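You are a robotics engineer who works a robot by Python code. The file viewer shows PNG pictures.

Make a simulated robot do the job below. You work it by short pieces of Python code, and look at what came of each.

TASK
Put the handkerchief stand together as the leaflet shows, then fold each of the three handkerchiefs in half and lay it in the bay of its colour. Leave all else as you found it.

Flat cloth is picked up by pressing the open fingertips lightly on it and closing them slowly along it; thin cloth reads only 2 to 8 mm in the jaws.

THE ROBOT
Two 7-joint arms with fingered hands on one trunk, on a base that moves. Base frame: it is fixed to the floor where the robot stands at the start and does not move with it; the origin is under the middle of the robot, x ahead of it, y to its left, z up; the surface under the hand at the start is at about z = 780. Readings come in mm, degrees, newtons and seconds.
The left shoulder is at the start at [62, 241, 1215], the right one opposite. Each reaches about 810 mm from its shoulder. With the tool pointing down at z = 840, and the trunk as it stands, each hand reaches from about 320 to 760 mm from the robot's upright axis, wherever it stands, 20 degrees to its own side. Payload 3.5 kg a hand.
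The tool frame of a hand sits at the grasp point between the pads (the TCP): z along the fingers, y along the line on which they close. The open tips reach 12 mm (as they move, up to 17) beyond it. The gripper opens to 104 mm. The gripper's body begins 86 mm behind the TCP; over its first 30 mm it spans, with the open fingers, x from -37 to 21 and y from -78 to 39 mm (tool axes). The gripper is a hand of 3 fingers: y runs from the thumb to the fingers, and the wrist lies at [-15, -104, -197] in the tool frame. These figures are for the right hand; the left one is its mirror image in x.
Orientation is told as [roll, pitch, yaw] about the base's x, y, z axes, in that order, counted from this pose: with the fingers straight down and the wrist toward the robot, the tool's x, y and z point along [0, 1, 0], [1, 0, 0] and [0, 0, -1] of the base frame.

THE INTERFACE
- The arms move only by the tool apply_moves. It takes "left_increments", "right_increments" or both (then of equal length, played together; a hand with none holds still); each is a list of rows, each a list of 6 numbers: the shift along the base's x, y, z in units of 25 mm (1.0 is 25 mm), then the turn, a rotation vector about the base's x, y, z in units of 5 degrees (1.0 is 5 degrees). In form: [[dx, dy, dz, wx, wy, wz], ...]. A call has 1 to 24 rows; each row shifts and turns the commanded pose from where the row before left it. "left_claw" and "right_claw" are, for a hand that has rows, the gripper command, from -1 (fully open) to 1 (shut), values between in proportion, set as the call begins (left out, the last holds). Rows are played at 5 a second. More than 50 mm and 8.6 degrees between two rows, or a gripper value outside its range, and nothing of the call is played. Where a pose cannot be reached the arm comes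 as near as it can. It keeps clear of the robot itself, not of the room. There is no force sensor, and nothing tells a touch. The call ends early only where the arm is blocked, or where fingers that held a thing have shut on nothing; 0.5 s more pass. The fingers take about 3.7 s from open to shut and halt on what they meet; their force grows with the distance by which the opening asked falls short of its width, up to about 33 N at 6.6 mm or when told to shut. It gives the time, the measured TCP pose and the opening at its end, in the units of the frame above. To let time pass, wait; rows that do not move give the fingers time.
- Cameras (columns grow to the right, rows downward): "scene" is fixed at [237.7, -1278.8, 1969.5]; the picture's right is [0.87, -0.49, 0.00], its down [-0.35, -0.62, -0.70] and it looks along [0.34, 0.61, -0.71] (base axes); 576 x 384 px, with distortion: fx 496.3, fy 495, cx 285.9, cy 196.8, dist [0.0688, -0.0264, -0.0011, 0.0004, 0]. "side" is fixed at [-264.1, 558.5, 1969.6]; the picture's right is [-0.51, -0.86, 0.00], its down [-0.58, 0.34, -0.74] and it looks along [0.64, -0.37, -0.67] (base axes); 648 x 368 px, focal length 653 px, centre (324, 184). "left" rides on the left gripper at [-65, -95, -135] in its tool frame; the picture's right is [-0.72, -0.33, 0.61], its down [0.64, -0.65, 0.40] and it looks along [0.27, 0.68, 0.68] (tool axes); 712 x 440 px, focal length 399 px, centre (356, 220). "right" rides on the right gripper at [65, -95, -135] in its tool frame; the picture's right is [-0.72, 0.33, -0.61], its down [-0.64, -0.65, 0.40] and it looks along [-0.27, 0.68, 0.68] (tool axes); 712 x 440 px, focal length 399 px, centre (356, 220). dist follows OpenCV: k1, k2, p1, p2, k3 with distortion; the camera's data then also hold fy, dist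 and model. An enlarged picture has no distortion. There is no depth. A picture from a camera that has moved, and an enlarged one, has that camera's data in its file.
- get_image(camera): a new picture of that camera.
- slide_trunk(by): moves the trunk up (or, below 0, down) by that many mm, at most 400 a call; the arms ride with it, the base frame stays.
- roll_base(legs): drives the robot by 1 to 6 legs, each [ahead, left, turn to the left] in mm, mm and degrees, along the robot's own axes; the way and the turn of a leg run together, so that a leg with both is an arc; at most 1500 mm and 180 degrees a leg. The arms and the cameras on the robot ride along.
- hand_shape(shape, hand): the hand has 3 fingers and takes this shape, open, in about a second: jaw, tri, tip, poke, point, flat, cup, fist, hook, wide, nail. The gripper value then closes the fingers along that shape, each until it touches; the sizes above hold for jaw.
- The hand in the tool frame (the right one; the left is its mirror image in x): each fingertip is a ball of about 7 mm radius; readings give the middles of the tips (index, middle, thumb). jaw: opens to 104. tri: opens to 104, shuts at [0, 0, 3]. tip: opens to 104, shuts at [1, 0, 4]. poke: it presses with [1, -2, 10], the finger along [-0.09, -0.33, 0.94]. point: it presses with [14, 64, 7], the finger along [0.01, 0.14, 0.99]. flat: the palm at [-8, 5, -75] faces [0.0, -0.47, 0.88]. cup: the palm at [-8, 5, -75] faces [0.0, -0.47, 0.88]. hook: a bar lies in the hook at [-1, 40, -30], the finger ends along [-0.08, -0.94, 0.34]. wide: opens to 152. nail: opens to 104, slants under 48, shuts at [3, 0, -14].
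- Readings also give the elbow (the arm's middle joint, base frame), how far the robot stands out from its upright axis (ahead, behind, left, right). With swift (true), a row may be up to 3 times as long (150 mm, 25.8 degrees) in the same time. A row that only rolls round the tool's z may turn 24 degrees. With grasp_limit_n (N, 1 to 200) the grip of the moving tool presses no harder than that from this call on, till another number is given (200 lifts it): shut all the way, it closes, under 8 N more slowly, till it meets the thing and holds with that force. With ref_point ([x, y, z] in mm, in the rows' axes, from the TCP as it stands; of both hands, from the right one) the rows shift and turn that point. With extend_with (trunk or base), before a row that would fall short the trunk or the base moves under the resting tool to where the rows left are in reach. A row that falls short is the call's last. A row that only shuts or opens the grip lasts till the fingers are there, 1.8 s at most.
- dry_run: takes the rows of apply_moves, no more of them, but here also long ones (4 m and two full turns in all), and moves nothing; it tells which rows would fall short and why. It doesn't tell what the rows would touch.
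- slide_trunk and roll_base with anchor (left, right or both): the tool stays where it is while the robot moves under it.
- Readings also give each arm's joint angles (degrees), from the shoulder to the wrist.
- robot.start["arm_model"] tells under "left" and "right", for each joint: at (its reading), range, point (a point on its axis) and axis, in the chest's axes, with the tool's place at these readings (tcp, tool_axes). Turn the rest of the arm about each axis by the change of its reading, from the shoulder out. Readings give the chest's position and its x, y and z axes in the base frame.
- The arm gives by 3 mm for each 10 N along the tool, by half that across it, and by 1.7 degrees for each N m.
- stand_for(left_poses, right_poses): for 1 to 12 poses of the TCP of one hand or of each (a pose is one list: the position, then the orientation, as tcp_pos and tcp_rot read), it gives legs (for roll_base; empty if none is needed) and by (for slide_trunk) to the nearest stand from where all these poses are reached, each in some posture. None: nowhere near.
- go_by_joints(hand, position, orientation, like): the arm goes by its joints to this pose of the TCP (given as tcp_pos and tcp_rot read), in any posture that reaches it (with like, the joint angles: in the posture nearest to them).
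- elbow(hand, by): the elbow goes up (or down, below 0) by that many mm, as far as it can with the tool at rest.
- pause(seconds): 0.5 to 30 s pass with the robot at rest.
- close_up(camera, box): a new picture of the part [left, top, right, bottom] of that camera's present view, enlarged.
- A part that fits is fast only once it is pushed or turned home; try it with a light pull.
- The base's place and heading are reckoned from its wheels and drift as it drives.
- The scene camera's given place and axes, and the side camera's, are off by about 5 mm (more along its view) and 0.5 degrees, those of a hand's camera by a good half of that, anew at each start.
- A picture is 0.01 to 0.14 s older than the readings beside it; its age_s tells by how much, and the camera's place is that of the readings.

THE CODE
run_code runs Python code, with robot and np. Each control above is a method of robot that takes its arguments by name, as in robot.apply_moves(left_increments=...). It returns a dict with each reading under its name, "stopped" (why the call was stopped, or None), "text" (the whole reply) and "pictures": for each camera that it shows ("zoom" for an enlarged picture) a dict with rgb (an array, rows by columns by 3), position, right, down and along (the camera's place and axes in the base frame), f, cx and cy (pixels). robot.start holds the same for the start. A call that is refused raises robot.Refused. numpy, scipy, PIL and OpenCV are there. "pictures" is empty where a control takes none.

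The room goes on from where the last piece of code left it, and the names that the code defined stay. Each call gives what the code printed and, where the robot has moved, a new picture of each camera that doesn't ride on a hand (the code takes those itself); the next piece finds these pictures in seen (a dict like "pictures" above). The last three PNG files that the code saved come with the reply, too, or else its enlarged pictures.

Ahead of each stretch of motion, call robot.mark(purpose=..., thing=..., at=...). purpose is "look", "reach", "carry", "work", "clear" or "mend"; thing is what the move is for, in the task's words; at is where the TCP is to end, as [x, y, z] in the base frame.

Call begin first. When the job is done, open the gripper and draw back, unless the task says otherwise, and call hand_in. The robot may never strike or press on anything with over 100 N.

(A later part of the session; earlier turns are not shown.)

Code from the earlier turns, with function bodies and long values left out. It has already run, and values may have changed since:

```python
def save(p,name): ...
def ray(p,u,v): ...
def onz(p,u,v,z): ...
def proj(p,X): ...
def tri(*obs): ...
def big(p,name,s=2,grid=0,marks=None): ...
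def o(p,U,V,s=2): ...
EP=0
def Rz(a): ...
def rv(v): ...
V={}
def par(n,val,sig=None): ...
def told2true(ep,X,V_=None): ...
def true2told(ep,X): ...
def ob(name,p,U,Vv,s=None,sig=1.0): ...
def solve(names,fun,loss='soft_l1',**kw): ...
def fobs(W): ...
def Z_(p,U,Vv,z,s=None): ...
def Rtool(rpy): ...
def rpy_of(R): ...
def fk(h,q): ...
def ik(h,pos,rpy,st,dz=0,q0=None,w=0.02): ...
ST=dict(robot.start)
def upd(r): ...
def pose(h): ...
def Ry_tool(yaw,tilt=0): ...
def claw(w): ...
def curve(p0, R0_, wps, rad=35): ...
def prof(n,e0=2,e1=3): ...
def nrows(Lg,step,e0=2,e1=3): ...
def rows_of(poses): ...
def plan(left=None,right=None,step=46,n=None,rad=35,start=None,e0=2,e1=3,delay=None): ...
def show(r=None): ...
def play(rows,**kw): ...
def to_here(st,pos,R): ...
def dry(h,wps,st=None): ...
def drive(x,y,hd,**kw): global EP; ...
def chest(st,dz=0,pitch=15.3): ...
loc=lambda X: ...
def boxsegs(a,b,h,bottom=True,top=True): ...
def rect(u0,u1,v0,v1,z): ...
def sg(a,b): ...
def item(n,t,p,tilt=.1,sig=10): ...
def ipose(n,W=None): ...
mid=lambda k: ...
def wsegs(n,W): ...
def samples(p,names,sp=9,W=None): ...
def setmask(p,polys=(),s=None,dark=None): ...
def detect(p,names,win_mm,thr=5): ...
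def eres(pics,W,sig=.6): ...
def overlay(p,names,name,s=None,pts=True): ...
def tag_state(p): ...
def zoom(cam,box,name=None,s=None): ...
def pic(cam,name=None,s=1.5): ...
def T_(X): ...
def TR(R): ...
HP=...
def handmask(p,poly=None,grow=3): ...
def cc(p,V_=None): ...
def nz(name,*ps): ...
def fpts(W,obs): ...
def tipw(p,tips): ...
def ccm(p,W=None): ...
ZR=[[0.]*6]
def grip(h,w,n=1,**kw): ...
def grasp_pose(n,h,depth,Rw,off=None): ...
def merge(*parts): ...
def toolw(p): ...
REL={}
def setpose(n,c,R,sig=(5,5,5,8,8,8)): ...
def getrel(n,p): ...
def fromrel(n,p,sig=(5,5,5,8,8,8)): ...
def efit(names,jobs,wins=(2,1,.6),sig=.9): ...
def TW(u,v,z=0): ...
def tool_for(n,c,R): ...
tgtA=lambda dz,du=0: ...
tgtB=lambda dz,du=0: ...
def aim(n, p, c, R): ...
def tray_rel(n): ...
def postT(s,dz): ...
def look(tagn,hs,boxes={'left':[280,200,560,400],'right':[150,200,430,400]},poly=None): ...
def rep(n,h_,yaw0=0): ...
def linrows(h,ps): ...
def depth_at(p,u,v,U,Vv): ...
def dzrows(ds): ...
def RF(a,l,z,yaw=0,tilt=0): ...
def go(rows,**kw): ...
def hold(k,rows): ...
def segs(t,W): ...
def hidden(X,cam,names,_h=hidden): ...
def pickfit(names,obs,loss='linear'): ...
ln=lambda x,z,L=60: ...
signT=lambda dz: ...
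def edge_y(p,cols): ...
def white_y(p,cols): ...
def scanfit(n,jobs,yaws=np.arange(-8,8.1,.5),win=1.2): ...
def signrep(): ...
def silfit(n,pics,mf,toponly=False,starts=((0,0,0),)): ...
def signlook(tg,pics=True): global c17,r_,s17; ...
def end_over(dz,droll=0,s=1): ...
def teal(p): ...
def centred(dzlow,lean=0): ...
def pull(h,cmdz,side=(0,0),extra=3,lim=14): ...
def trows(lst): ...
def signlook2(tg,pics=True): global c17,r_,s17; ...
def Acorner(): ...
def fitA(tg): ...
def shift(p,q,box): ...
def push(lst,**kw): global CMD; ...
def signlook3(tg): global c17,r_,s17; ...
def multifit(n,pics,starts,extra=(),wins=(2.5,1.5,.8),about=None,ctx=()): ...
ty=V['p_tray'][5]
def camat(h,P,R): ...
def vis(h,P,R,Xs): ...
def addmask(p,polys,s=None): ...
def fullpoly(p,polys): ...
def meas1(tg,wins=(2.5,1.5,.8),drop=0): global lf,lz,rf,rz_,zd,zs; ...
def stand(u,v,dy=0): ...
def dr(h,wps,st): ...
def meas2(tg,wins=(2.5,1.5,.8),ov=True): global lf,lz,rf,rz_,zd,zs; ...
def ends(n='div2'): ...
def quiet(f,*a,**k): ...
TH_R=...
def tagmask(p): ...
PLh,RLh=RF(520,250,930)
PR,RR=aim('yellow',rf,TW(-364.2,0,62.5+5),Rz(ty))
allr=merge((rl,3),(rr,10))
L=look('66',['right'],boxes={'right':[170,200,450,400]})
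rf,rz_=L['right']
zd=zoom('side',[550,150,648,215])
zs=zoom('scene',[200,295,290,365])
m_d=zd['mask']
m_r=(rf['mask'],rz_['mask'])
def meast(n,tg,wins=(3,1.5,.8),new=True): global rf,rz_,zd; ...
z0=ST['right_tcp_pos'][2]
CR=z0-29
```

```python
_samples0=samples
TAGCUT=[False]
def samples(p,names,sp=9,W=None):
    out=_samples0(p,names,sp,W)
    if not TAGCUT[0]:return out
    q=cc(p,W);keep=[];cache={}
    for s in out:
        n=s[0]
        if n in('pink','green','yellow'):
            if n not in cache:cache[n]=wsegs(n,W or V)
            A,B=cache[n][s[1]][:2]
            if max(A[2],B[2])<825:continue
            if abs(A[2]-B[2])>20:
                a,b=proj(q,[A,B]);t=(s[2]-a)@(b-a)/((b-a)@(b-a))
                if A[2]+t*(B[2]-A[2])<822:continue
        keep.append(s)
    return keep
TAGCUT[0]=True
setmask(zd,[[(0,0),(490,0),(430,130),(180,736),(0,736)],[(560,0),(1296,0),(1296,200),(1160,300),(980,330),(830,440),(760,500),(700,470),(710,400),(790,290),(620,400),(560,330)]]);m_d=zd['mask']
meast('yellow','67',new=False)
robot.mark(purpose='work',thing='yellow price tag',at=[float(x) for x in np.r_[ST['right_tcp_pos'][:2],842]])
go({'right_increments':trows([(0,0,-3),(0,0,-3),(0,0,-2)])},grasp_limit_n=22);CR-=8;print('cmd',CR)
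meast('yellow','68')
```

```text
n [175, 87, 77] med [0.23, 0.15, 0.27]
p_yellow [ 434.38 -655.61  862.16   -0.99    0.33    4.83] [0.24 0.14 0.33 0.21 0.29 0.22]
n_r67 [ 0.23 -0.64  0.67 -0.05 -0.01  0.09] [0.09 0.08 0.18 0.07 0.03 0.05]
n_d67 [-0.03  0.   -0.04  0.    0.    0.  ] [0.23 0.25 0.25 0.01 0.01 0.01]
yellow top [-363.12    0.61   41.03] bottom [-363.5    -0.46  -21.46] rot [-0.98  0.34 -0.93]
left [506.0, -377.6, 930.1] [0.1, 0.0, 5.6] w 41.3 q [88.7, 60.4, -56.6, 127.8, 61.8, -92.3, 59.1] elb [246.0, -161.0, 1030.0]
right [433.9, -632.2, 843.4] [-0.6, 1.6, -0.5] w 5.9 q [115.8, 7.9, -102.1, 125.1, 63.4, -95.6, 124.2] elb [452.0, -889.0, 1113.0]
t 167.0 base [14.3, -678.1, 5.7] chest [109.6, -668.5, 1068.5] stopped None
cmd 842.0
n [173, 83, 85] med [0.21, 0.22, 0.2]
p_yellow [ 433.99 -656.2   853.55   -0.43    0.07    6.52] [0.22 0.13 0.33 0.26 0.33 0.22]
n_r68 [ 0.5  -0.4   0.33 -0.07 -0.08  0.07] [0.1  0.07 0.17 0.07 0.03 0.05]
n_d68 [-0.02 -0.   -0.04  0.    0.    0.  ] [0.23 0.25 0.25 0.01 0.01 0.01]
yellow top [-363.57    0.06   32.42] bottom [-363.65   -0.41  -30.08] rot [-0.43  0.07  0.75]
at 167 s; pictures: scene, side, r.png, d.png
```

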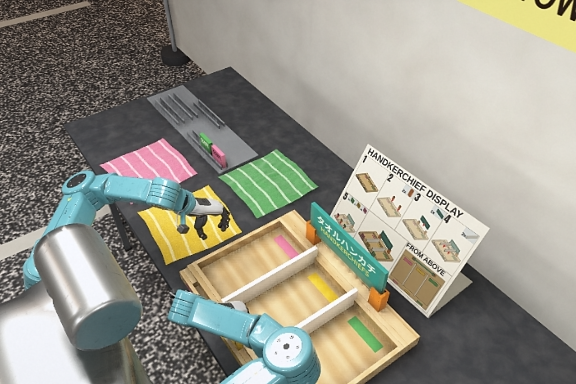

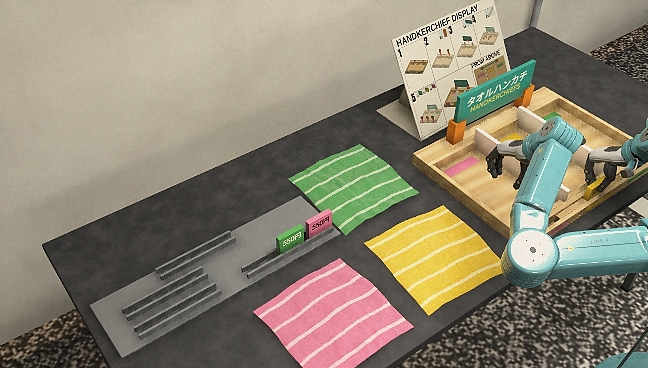

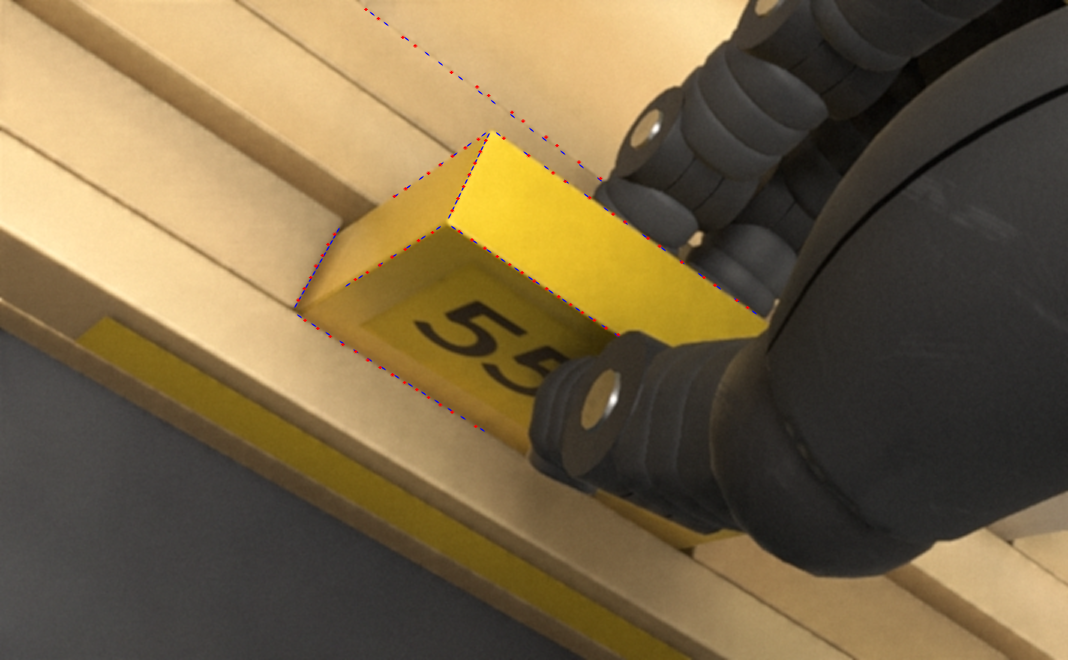

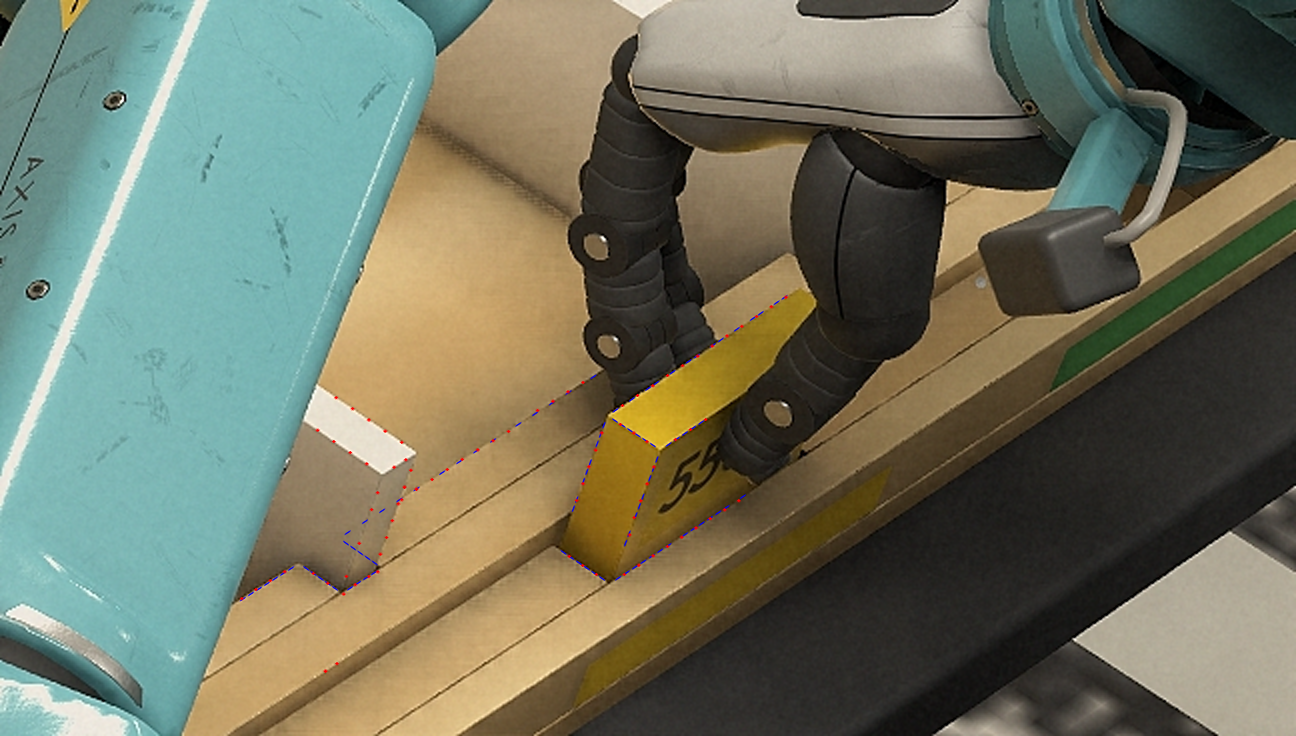

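```python
go({'right_increments':trows([(0,0,-3),(0,0,-3),(0,0,-2)])},grasp_limit_n=24);CR-=8;print('cmd',CR)
meast('yellow','69')
```

```text
left [505.4, -378.2, 930.3] [0.1, -0.1, 5.6] w 41.3 q [88.7, 60.4, -56.6, 127.8, 61.8, -92.2, 59.1] elb [246.0, -161.0, 1030.0]
right [434.3, -632.2, 841.8] [-0.4, 1.4, -0.5] w 7.0 q [115.4, 7.9, -102.3, 125.0, 62.7, -95.5, 124.3] elb [452.0, -889.0, 1111.0]
t 168.1 base [14.3, -678.2, 5.7] chest [108.8, -669.0, 1068.7] stopped None
cmd 834.0
n [171, 82, 83] med [0.22, 0.22, 0.21]
p_yellow [ 434.24 -656.37  853.05   -0.09    0.04    6.54] [0.23 0.13 0.33 0.26 0.33 0.22]
n_r69 [ 0.4  -0.4   0.4  -0.04 -0.06  0.09] [0.1  0.07 0.18 0.07 0.03 0.05]
n_d69 [-0.02 -0.   -0.04  0.    0.    0.  ] [0.23 0.25 0.25 0.01 0.01 0.01]
yellow top [-363.34   -0.13   31.92] bottom [-363.38   -0.22  -30.58] rot [-0.09  0.04  0.78]
at 168 s; pictures: scene, side, r.png, d.png
```

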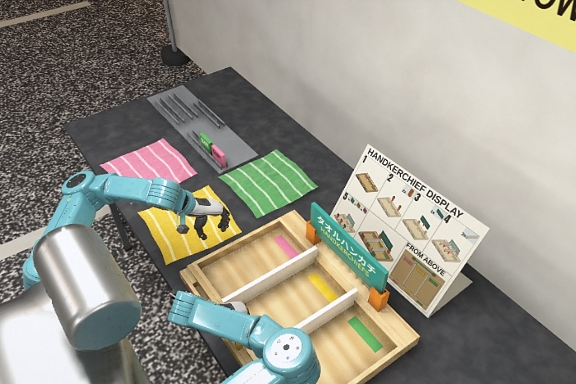

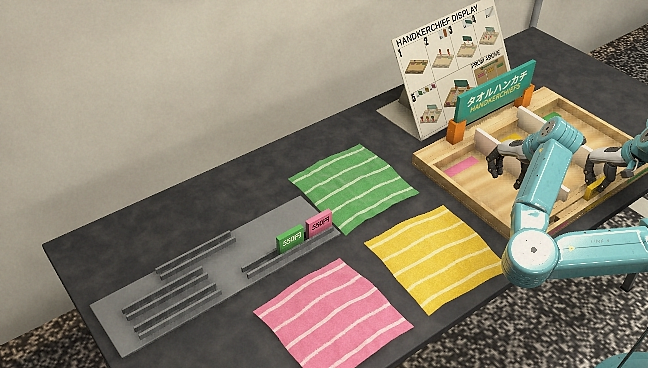

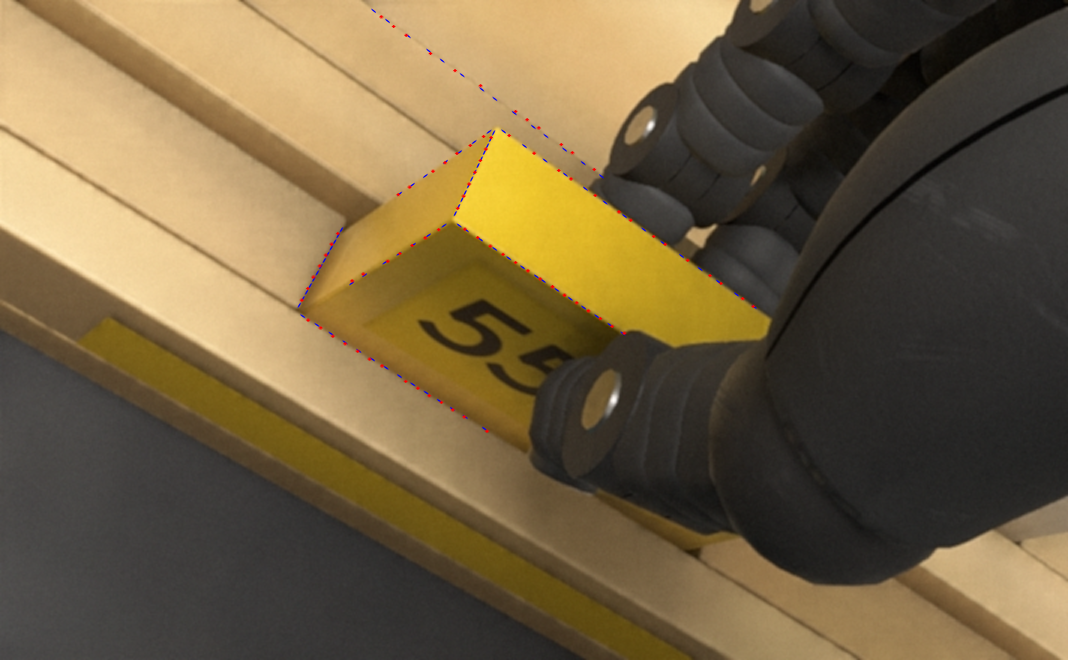

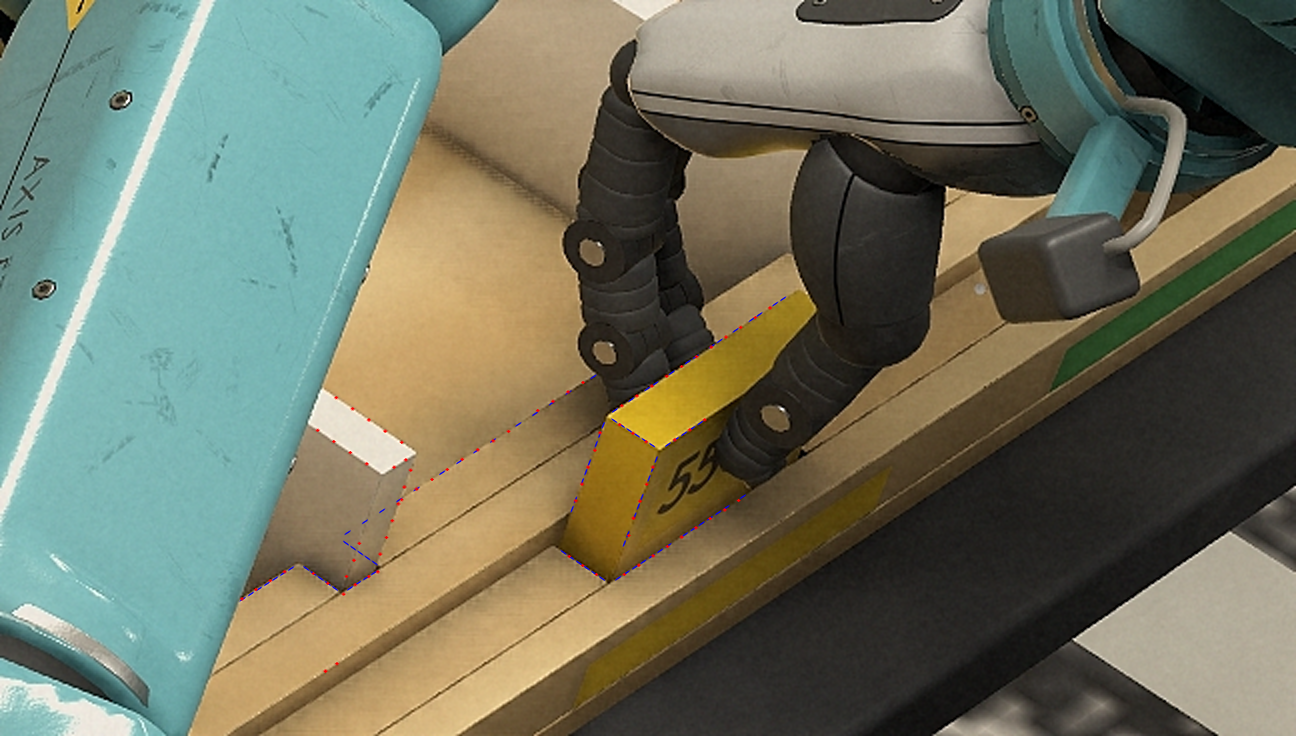

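```python
pull('right',CR,extra=2.0,lim=14);show()
meast('yellow','70')
```

```text
rose 1.7 of 2.0
left [506.1, -377.7, 930.4] [0.1, -0.1, 5.6] w 41.3 q [88.8, 60.4, -56.6, 127.8, 61.9, -92.3, 59.1] elb [246.0, -161.0, 1030.0]
right [433.7, -632.7, 843.5] [-0.6, 1.8, -0.4] w 6.6 q [115.7, 8.1, -101.9, 125.2, 63.4, -95.7, 123.9] elb [452.0, -890.0, 1112.0]
t 169.2 base [14.3, -678.1, 5.7] chest [109.8, -668.5, 1068.5] stopped None
n [169, 82, 84] med [0.21, 0.18, 0.21]
p_yellow [ 433.7  -656.27  853.19   -0.37   -0.45    5.73] [0.23 0.13 0.33 0.26 0.33 0.22]
n_r70 [ 0.38 -0.54  0.5  -0.06 -0.07  0.08] [0.1  0.07 0.17 0.07 0.03 0.05]
n_d70 [-0.02  0.   -0.04  0.    0.    0.  ] [0.23 0.25 0.25 0.01 0.01 0.01]
yellow top [-363.86    0.02   32.06] bottom [-363.37   -0.38  -30.43] rot [-0.36 -0.45 -0.03]
at 169 s; pictures: scene, side, r.png, d.png
```

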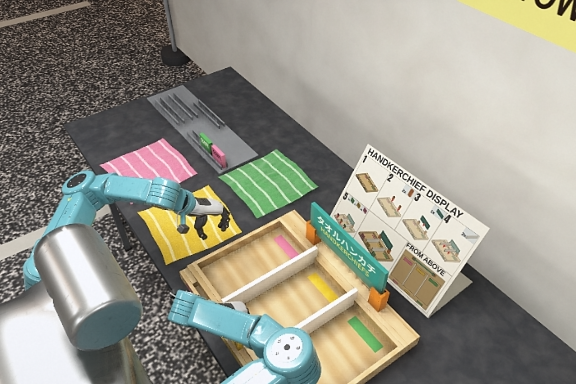

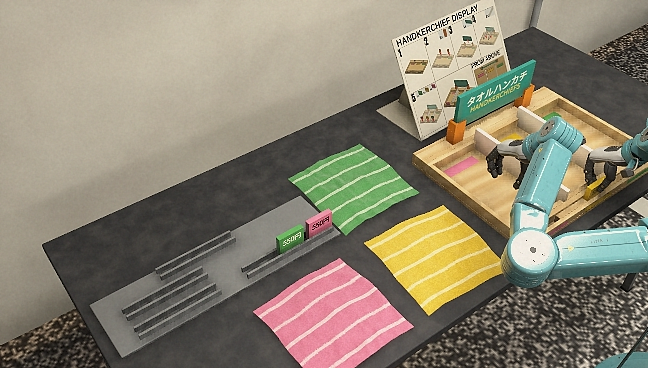

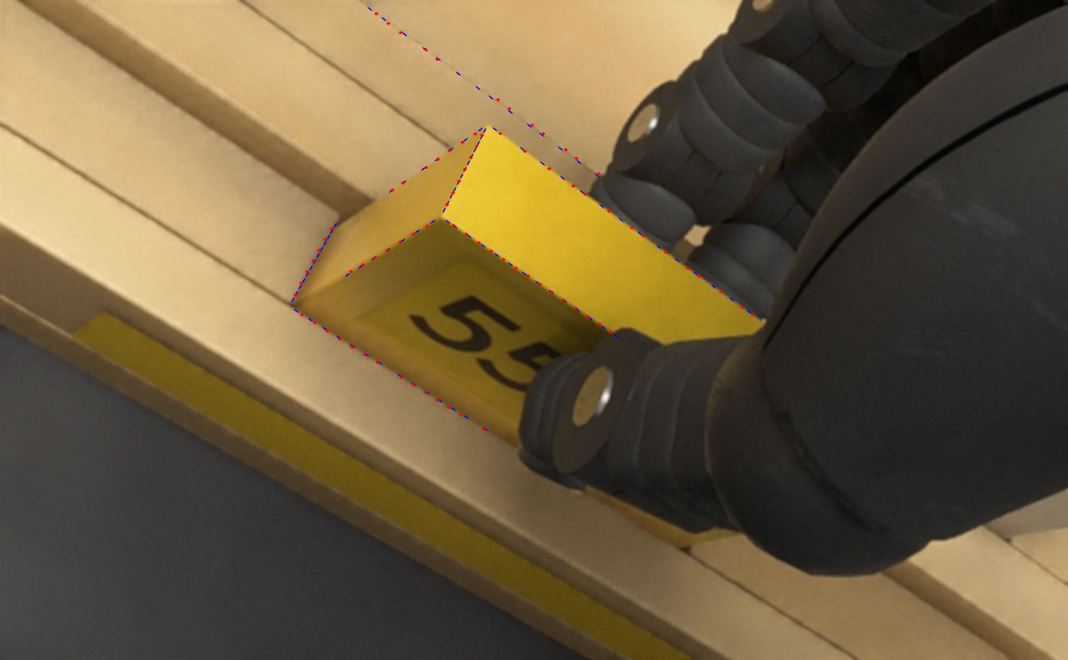

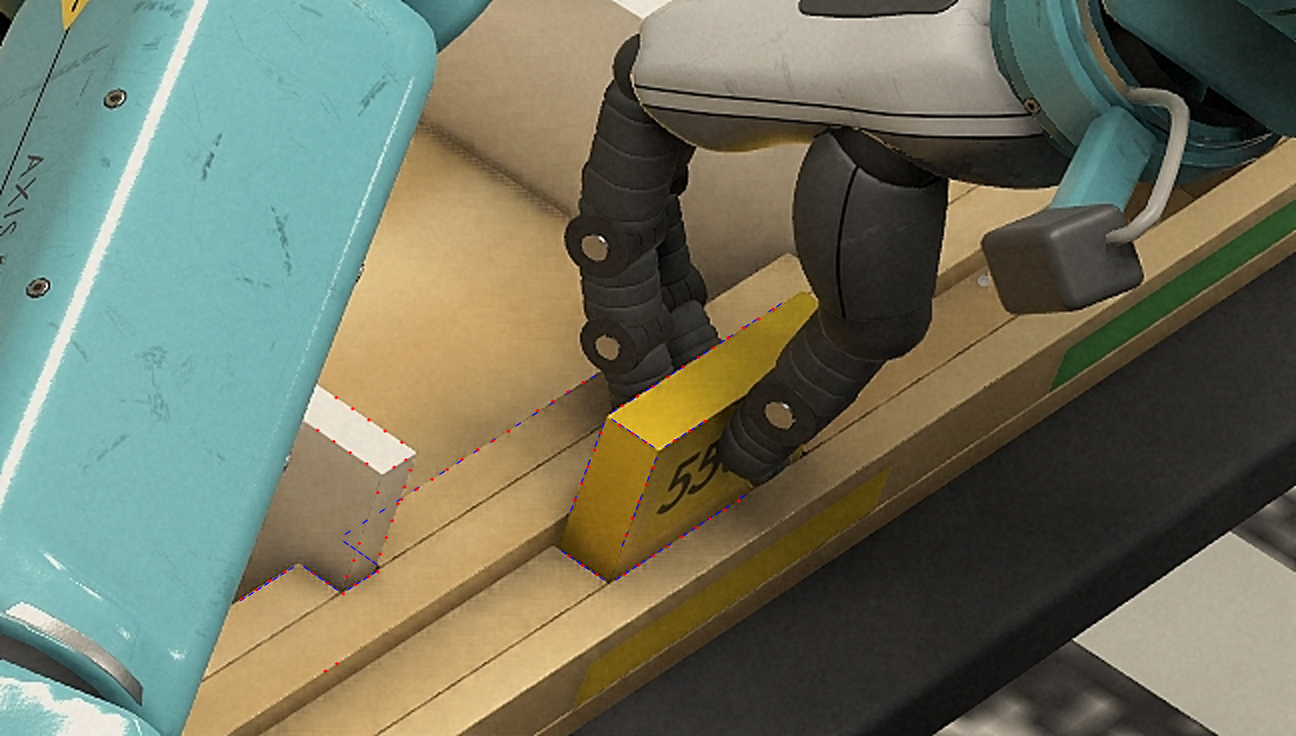

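```python
YELP=V['p_yellow'].copy()
pr0,Rr0=pose('right')
PRh,RRh=RF(600,35,918)
rr=plan(right=[(pr0+[0,0,45],None),(pr0+[35,5,75],None),(PRh,RRh)],n=9,e0=2,e1=3,rad=25)
allr=hold(3,rr)
t=robot.dry_run(**allr)['text'];print(t)
if t.startswith('every'):
    robot.mark(purpose='clear',thing='yellow price tag',at=[float(x) for x in PRh])
    play(allr,right_claw=claw(42));show()
    robot.mark(purpose='reach',thing='green price tag',at=[float(x) for x in T_([682,93,841])])
    x,y,_=T_([72+10,-24-12,0]);drive(x,y,7-V['e%d'%EP][2]);show()
    L=look('71',['left','right'],poly=HP);lf,lz=L['left'];rf,rz_=L['right']
    TAGCUT[0]=False
    overlay(lf,['green','pink'],'l.png');overlay(rf,['green','pink'],'r.png')
```

```text
every row is in reach
right fingertips at the last pose, as now bent (base frame): [[615.0, -575.0, 916.0], [619.0, -593.0, 915.0], [593.0, -584.0, 916.0]]
left [506.2, -377.7, 930.3] [0.1, -0.1, 5.6] w 41.3 q [88.7, 60.4, -56.6, 127.8, 61.8, -92.3, 59.1] elb [246.0, -161.0, 1030.0]
right [607.7, -583.3, 919.1] [0.0, 0.4, 5.7] w 41.6 q [117.9, 6.6, -96.0, 85.6, 66.6, -80.2, 82.4] elb [448.0, -882.0, 1127.0]
t 173.0 base [14.3, -678.1, 5.7] chest [109.7, -668.4, 1068.8] stopped None
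left [578.1, 290.5, 930.4] [0.1, 0.0, 5.5] w 41.3 q [88.7, 60.4, -56.6, 127.8, 61.8, -92.3, 59.1] elb [318.0, 508.0, 1030.0]
right [679.3, 84.0, 918.7] [-0.1, -0.1, 5.4] w 41.6 q [118.0, 6.6, -96.2, 86.0, 66.0, -80.2, 82.9] elb [519.0, -214.0, 1127.0]
t 176.9 base [85.4, -7.6, 5.8] chest [180.7, 1.0, 1068.8] stopped None
at 177 s; pictures: scene, side, l.png, r.png
```

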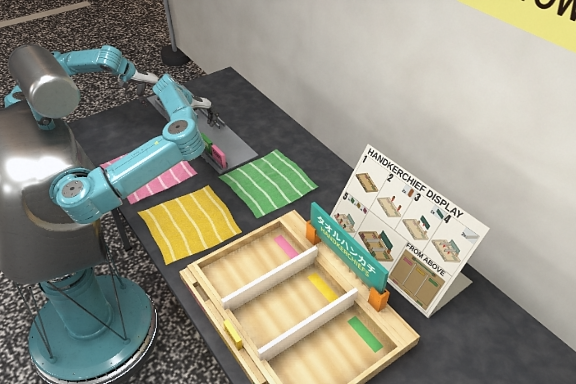

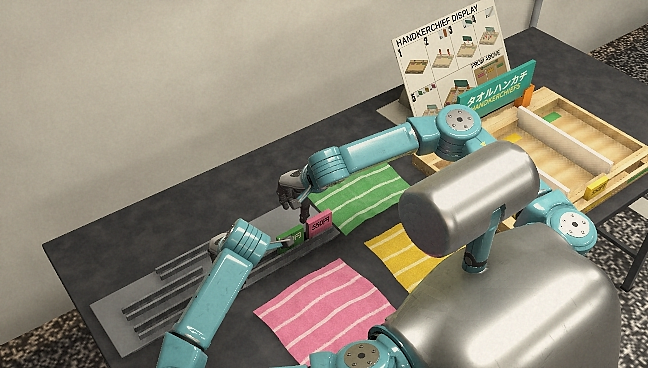

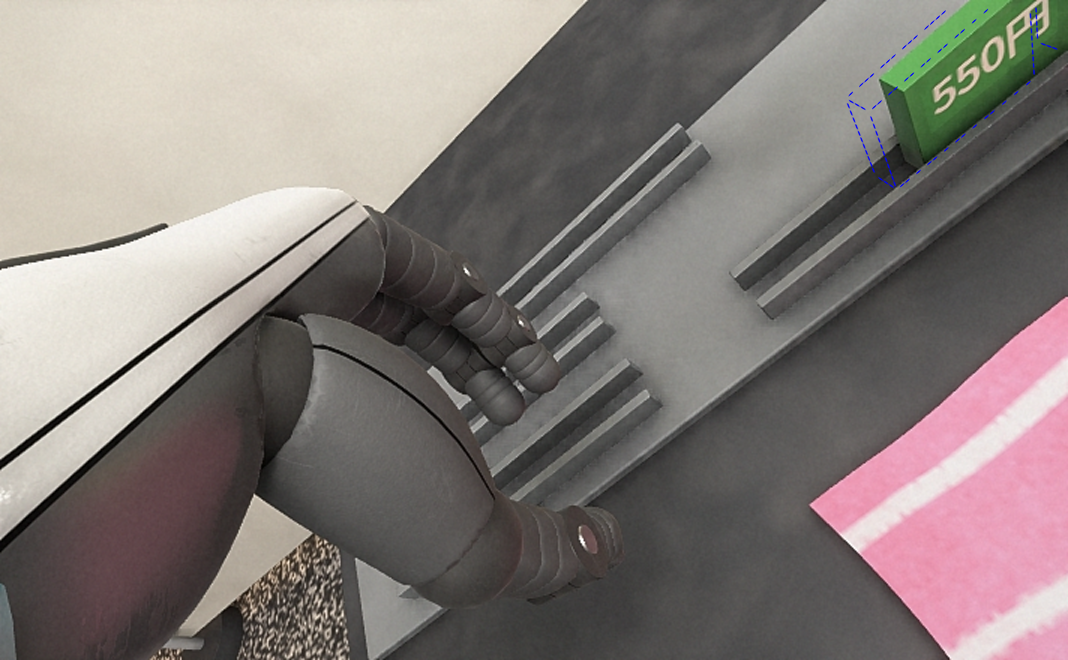

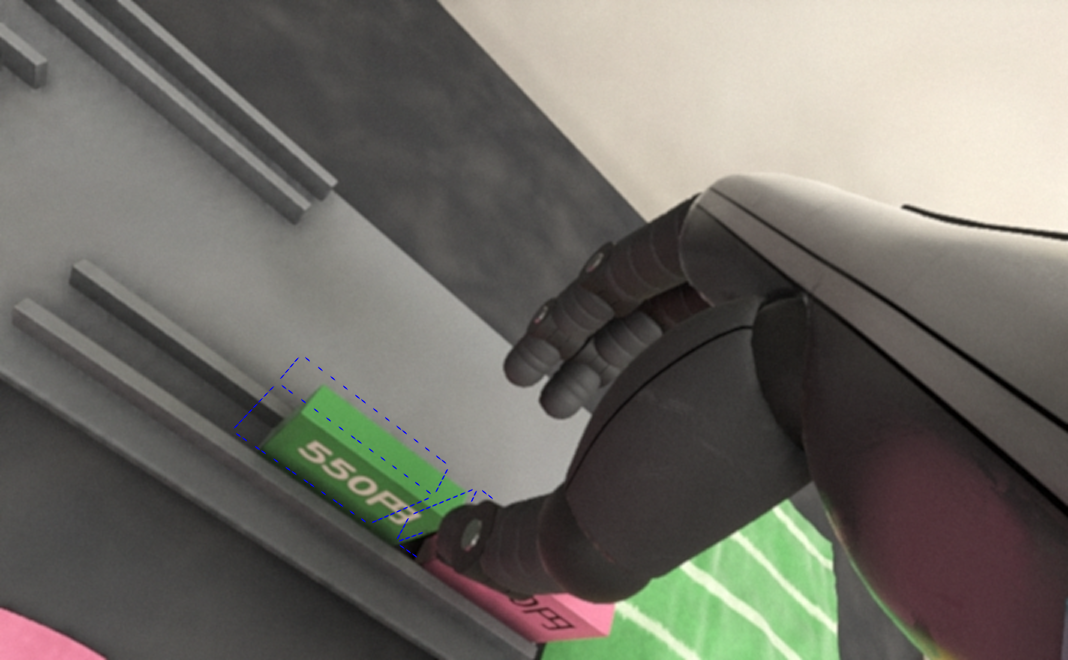

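```python
en='e%d'%EP
pickfit([en],[(rf,'green',[7,35,0],323,385),(rf,'green',[-7,35,0],302,412),(lf,'green',[7,35,0],879,79),(lf,'green',[-7,35,0],902,91),(rf,'pink',[-7,-35,0],608,636)])
print(V[en])
th=[[(430,500),(560,480),(680,500),(660,600),(520,600),(430,560)]]
for p in(rf,rz_):addmask(p,fullpoly(p,th))
efit([en,'n_l71','n_r71'],[(lf,['green']),(rf,['green','pink']),(rz_,['green','pink'])],wins=(2,1,.6))
overlay(lf,['green','pink'],'l.png');overlay(rf,['green','pink'],'r.png')
```

```text
pick res [ 0.7 -1.  -0.5  0.5 -0.8  0.2  0.7  0.8  1.1  0.4]
[ -4.81 -15.94   1.2 ]
n [43, 53, 63] med [0.34, 0.28, 0.48]
e7 [ -1.05 -21.56   1.7 ] [0.56 1.42 0.13]
n_l71 [-0.07 -0.21 -2.38  0.02 -0.05 -0.02] [0.43 0.39 0.79 0.1  0.1  0.09]
n_r71 [ 0.08  0.21 -0.    0.05  1.76 -0.01] [0.43 0.39 0.36 0.09 0.09 0.1 ]
at 177 s; pictures: l.png, r.png
```

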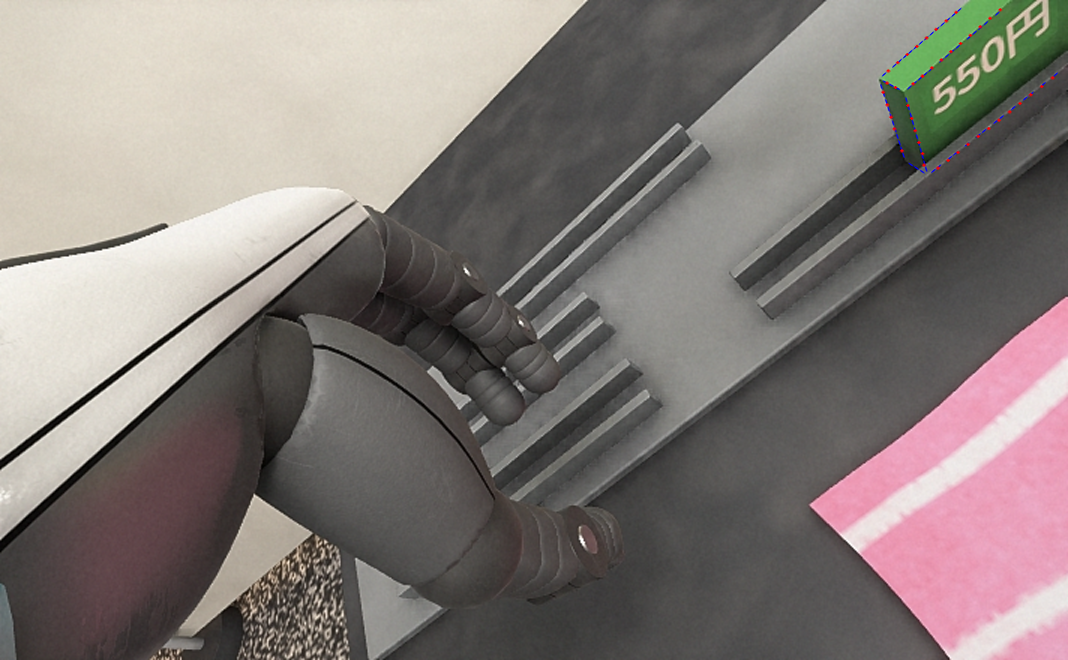

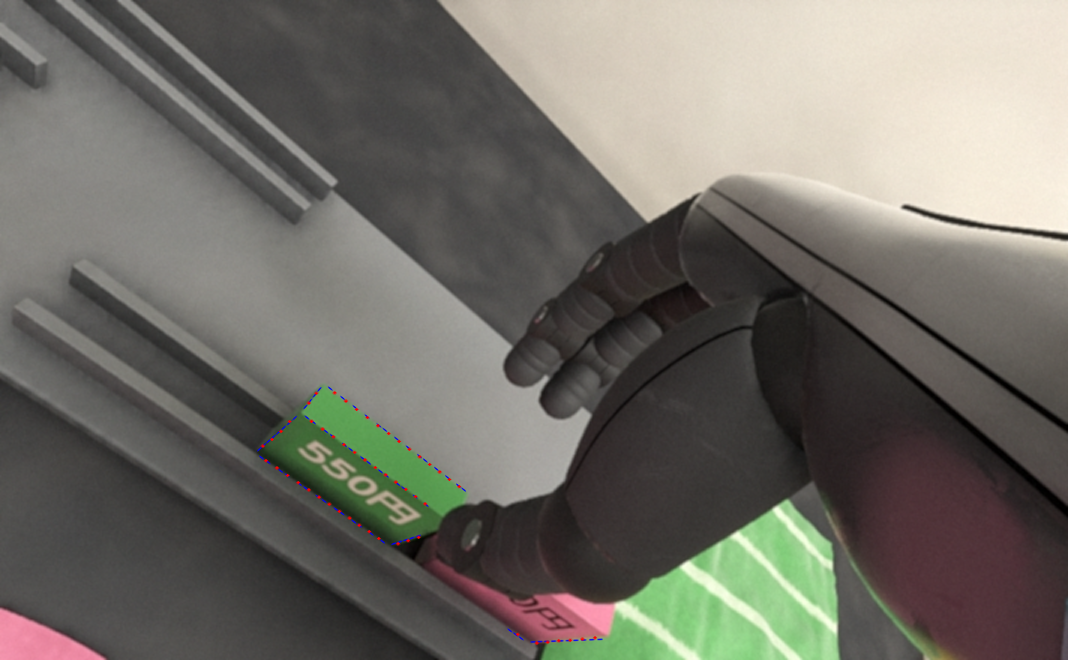

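```python
TAGCUT[0]=True
V['n_l71'][:]=0;V['n_r71'][:]=0;V[en][:]=[-4.81,-15.94,1.2]
efit([en,'n_l71','n_r71'],[(lf,['green']),(rf,['green','pink']),(rz_,['green','pink'])],wins=(2,1,.6))
GR,GRR=grasp_pose('green','right',13.5,Ry_tool(7.1),off=np.array([-1.2,-2.4,3.6]));print(GR,rpy_of(GRR))
if np.abs(V['n_r71'][3:]).max()<.4:
    robot.mark(purpose='reach',thing='green price tag',at=[float(x) for x in GR])
    if go(plan(right=[(GR+[0,0,36],GRR),(GR,GRR)],n=7,rad=18,e0=2,e1=3)):
        play({'right_increments':ZR},right_claw=1,grasp_limit_n=13);show();print(ST['right_fingertips'])
        L=look('72',['right']);rf,rz_=L['right'];overlay(rf,['green','pink'],'r.png')
```

```text
n [26, 32, 38] med [0.08, 0.16, 0.18]
e7 [ -4.31 -17.36   1.34] [0.53 1.59 0.15]
n_l71 [ 0.03  0.14 -0.01  0.02 -0.01  0.01] [0.4  0.38 0.4  0.09 0.09 0.09]
n_r71 [-0.03 -0.14  0.39 -0.02 -0.01  0.  ] [0.4  0.38 0.45 0.1  0.1  0.1 ]
[689.02  97.9  841.47] [0.   0.   5.76]
left [578.1, 291.1, 930.3] [0.1, 0.0, 5.5] w 41.3 q [88.7, 60.4, -56.6, 127.8, 61.8, -92.3, 59.1] elb [319.0, 508.0, 1030.0]
right [689.2, 98.4, 841.7] [-0.1, -0.1, 5.9] w 41.6 q [110.3, 3.3, -101.4, 81.4, 59.1, -74.1, 85.5] elb [523.0, -196.0, 1084.0]
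t 178.6 base [85.4, -7.3, 5.8] chest [180.7, 1.6, 1068.7] stopped None
left [578.1, 291.2, 930.3] [0.1, 0.0, 5.5] w 41.3 q [88.7, 60.4, -56.6, 127.8, 61.8, -92.3, 59.1] elb [319.0, 508.0, 1030.0]
right [689.1, 98.5, 841.5] [-0.2, -0.1, 5.9] w 9.4 q [110.3, 3.3, -101.4, 81.4, 59.1, -74.1, 85.5] elb [523.0, -195.0, 1084.0]
t 180.9 base [85.4, -7.3, 5.8] chest [180.7, 1.7, 1068.7] stopped None
[[5.9, 11.6, 3.3], [-11.8, 9.9, 3.6], [-0.1, -12.9, 2.8]]
at 181 s; pictures: scene, side, r.png
```

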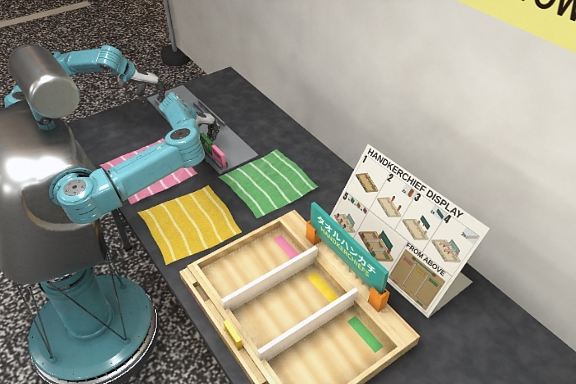

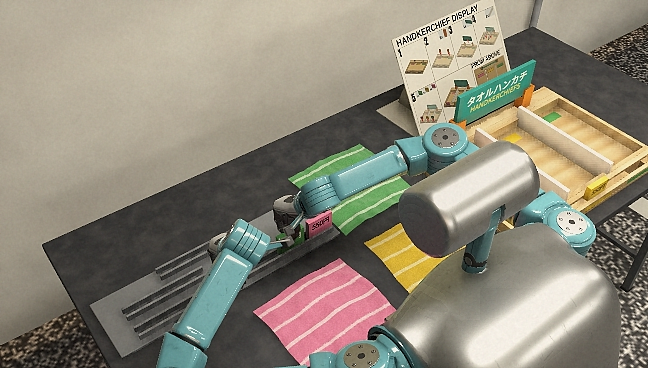

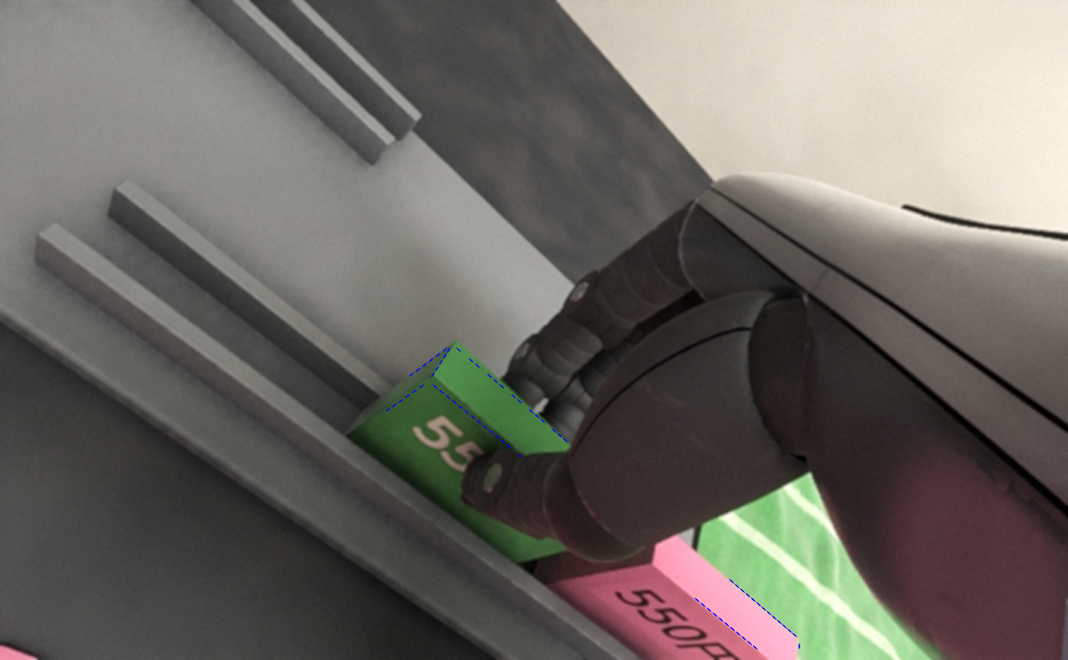

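```python
for p in(rf,rz_):tagmask(p)
efit(['p_green'],[(rf,['green']),(rz_,['green'])],wins=(2,1,.6));print(getrel('green',rf))
pr0,_=pose('right')
PRh,RRh=RF(490,-205,932)
rr=plan(right=[(pr0+[0,0,100],None),(PRh,RRh)],n=12,rad=22)
GL,GRL=grasp_pose('pink','left',13.5,Ry_tool(7.0),off=np.array([1.2,-2.4,3.6]));print(GL)
rl=plan(left=[(GL+[-4,10,70],GRL),(GL,GRL)],n=13,rad=30,e0=2,e1=4)
allr=merge((rr,0),(rl,5))
t=robot.dry_run(**allr)['text'];print(t)
print(np.cumsum(np.array(rl['left_increments'])*25,0)[:,:3].round(0)+pose('left')[0]-GL)
```

```text
n [22, 44] med [0.23, 0.17]
p_green [683.65  92.54 847.18  -0.03  -0.85   4.07] [1.35 0.27 1.69 0.3  0.93 0.27]
(array([-2.85,  1.17, -5.67]), array([[-0.06,  1.  , -0.  ],
       [ 1.  ,  0.06, -0.01],
       [-0.01, -0.  , -1.  ]]))
[697.64  11.13 841.43]
every row is in reach
left fingertips at the last pose, as now bent (base frame): [[726.0, 7.0, 838.0], [724.0, 24.0, 838.0], [669.0, 8.0, 839.0]]
right fingertips at the last pose, as now bent (base frame): [[604.0, -155.0, 928.0], [604.0, -172.0, 928.0], [580.0, -163.0, 929.0]]
[[-114.54  269.07   87.87]
 [-105.54  246.07   86.87]
 [ -90.54  213.07   83.87]
 [ -76.54  179.07   81.87]
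 [ -62.54  146.07   79.87]
 [ -47.54  112.07   76.87]
 [ -33.54   79.07   74.87]
 [ -19.54   45.07   72.87]
 [  -6.54   17.07   63.87]
 [  -2.54    6.07   42.87]
 [  -1.54    3.07   21.87]
 [  -0.54    1.07    6.87]
 [   0.46    0.07   -0.13]]
at 181 s; pictures: scene, side
```

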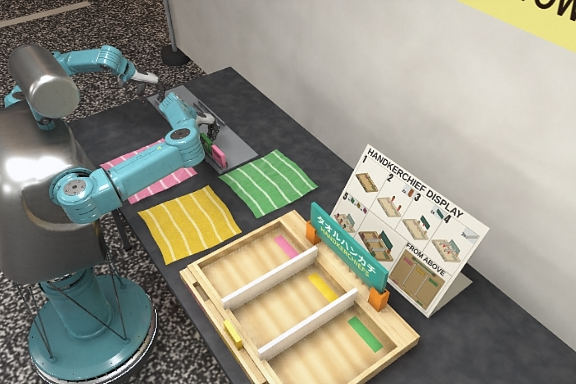

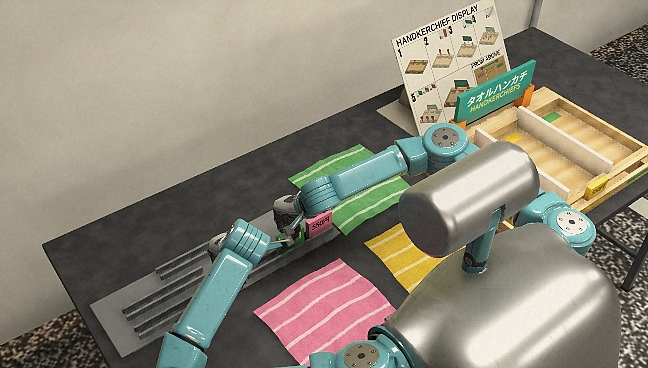

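```python
REL['green']=(np.array([-1.2,-1.5,-9.8]),REL['green'][1])
robot.mark(purpose='carry',thing='green price tag',at=[float(x) for x in PRh])
play({'right_increments':allr['right_increments'][:5]})
robot.mark(purpose='reach',thing='pink price tag',at=[float(x) for x in GL])
play({a:b[5:] for a,b in allr.items()});show()
play({'left_increments':ZR},left_claw=1,grasp_limit_n=13);show();print(ST['left_fingertips'])
L=look('73',['left','right'],boxes={'left':[280,200,560,400],'right':[170,200,450,400]});lf,lz=L['left'];rf,rz_=L['right']
TAGCUT[0]=False
fromrel('green',rf)
overlay(lf,['pink'],'l.png');overlay(rf,['green'],'r.png')
```

```text
left [697.7, 11.2, 841.9] [0.1, -0.1, 5.5] w 41.3 q [90.9, 3.9, -75.8, 82.5, 38.1, -90.0, 71.7] elb [471.0, 264.0, 995.0]
right [593.6, -161.5, 931.6] [0.2, 0.2, 5.4] w 8.8 q [123.7, 58.0, -95.3, 134.0, 68.3, -82.0, 78.2] elb [422.0, -458.0, 1119.0]
t 185.6 base [85.4, -7.3, 5.8] chest [180.9, 1.7, 1068.3] stopped None
left [697.9, 11.4, 841.9] [0.1, -0.1, 5.4] w 7.0 q [90.9, 3.9, -75.8, 82.5, 38.1, -90.0, 71.6] elb [471.0, 264.0, 995.0]
right [593.6, -161.5, 931.5] [0.2, 0.2, 5.4] w 8.8 q [123.7, 58.0, -95.3, 134.0, 68.3, -82.0, 78.2] elb [422.0, -458.0, 1119.0]
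t 187.6 base [85.4, -7.3, 5.8] chest [180.9, 1.7, 1068.3] stopped None
[[-6.0, 9.3, 3.9], [10.3, 7.8, 3.9], [0.8, -15.1, 3.4]]
at 188 s; pictures: scene, side, l.png, r.png
```

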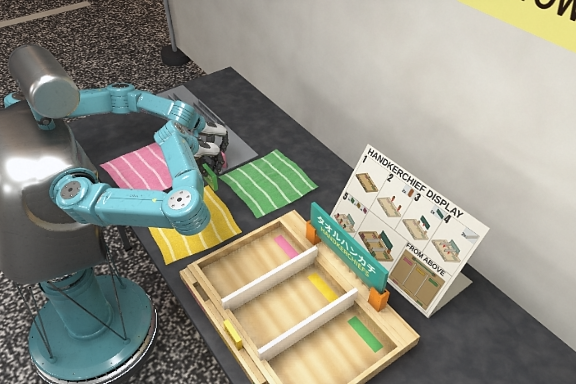

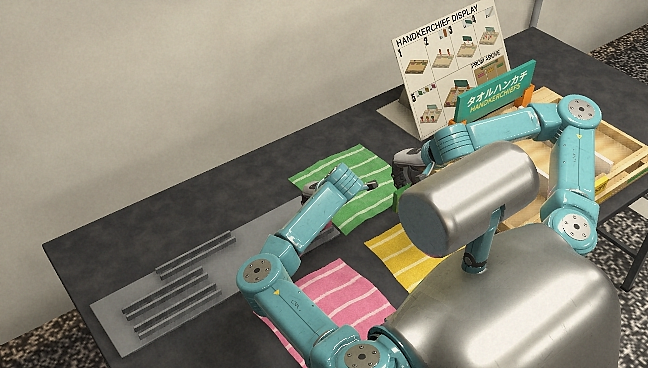

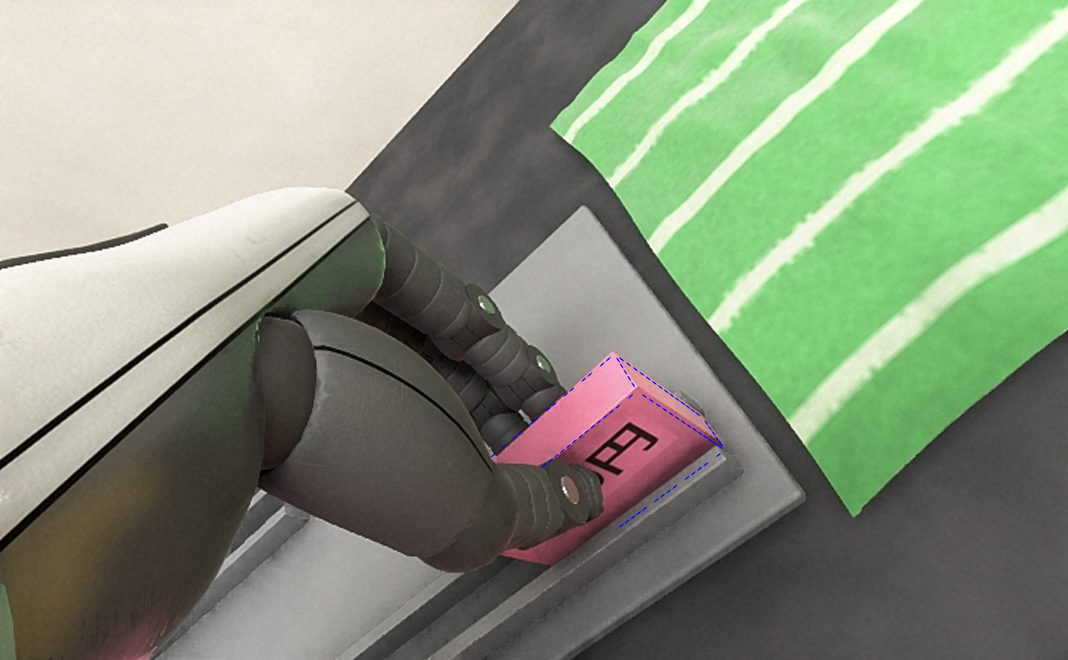

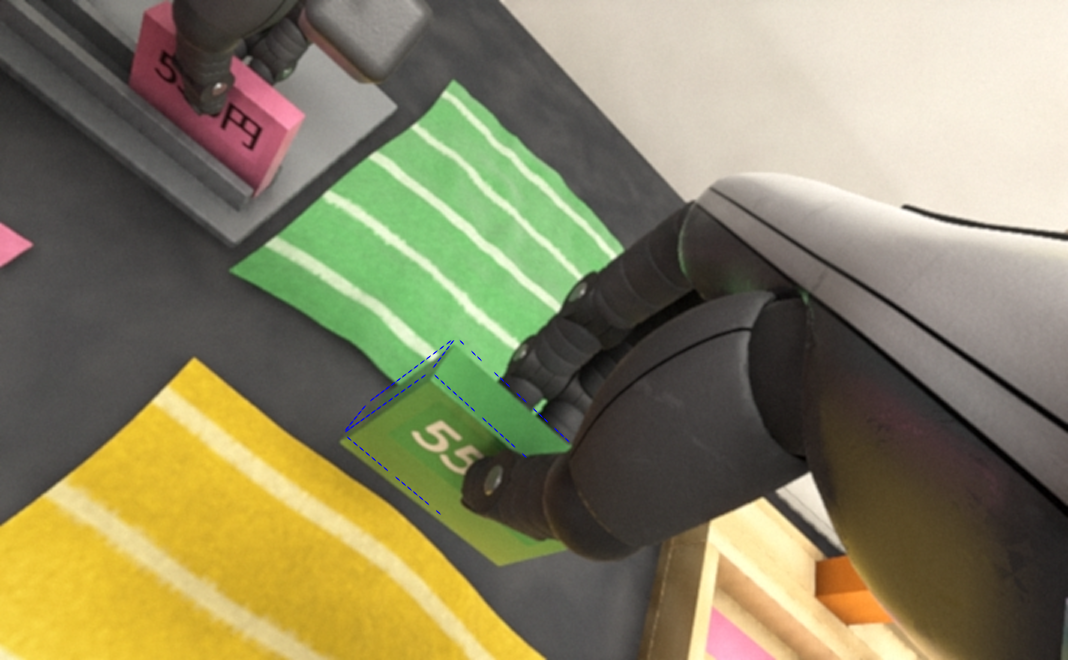

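```python
CP73=(lf,rf)
TH_L=[[(1068-x,y+3) for x,y in pl] for pl in TH_R]
getrel('pink',lf)
pl0,_=pose('left');PLh,RLh=RF(490,148,932)
robot.mark(purpose='carry',thing='pink and green price tags',at=[float(x) for x in T_(TW(-363.7,175.7,22))])
if go(plan(left=[(pl0+[0,0,65],None),(PLh,RLh)],n=10,rad=25)):
    st=stand(-850,27);x,y,_=T_([st[0]-10,st[1]+10,0]);drive(x,y,ty-V['e%d'%EP][2]);show()
    L=look('74',['left','right'],boxes={'left':[280,200,560,400],'right':[170,200,450,400]});lf,lz=L['left'];rf,rz_=L['right']
    fromrel('green',rf);fromrel('pink',lf)
    overlay(lf,['pink','tray','yellow','div1'],'l.png');overlay(rf,['green','tray','yellow','div2'],'r.png')
```

```text
left [557.4, 189.0, 931.1] [-0.2, 0.3, 5.9] w 6.6 q [98.9, 43.9, -67.9, 132.2, 60.9, -102.1, 79.5] elb [393.0, 455.0, 1047.0]
right [593.6, -161.6, 931.5] [0.2, 0.2, 5.4] w 8.8 q [123.7, 58.0, -95.3, 134.0, 68.3, -81.9, 78.2] elb [422.0, -458.0, 1119.0]
t 189.9 base [85.4, -7.3, 5.8] chest [180.9, 1.7, 1068.2] stopped None
left [401.7, -460.3, 931.4] [-0.1, 0.3, 3.9] w 7.3 q [98.9, 43.8, -67.9, 132.2, 61.0, -102.2, 79.5] elb [247.0, -189.1, 1048.0]
right [424.9, -811.9, 931.4] [0.2, 0.2, 3.4] w 8.8 q [123.7, 58.0, -95.3, 134.0, 68.3, -82.0, 78.3] elb [243.0, -1102.0, 1119.0]
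t 193.8 base [-77.1, -638.2, 3.5] chest [18.8, -633.7, 1068.2] stopped None
at 194 s; pictures: scene, side, l.png, r.png
```

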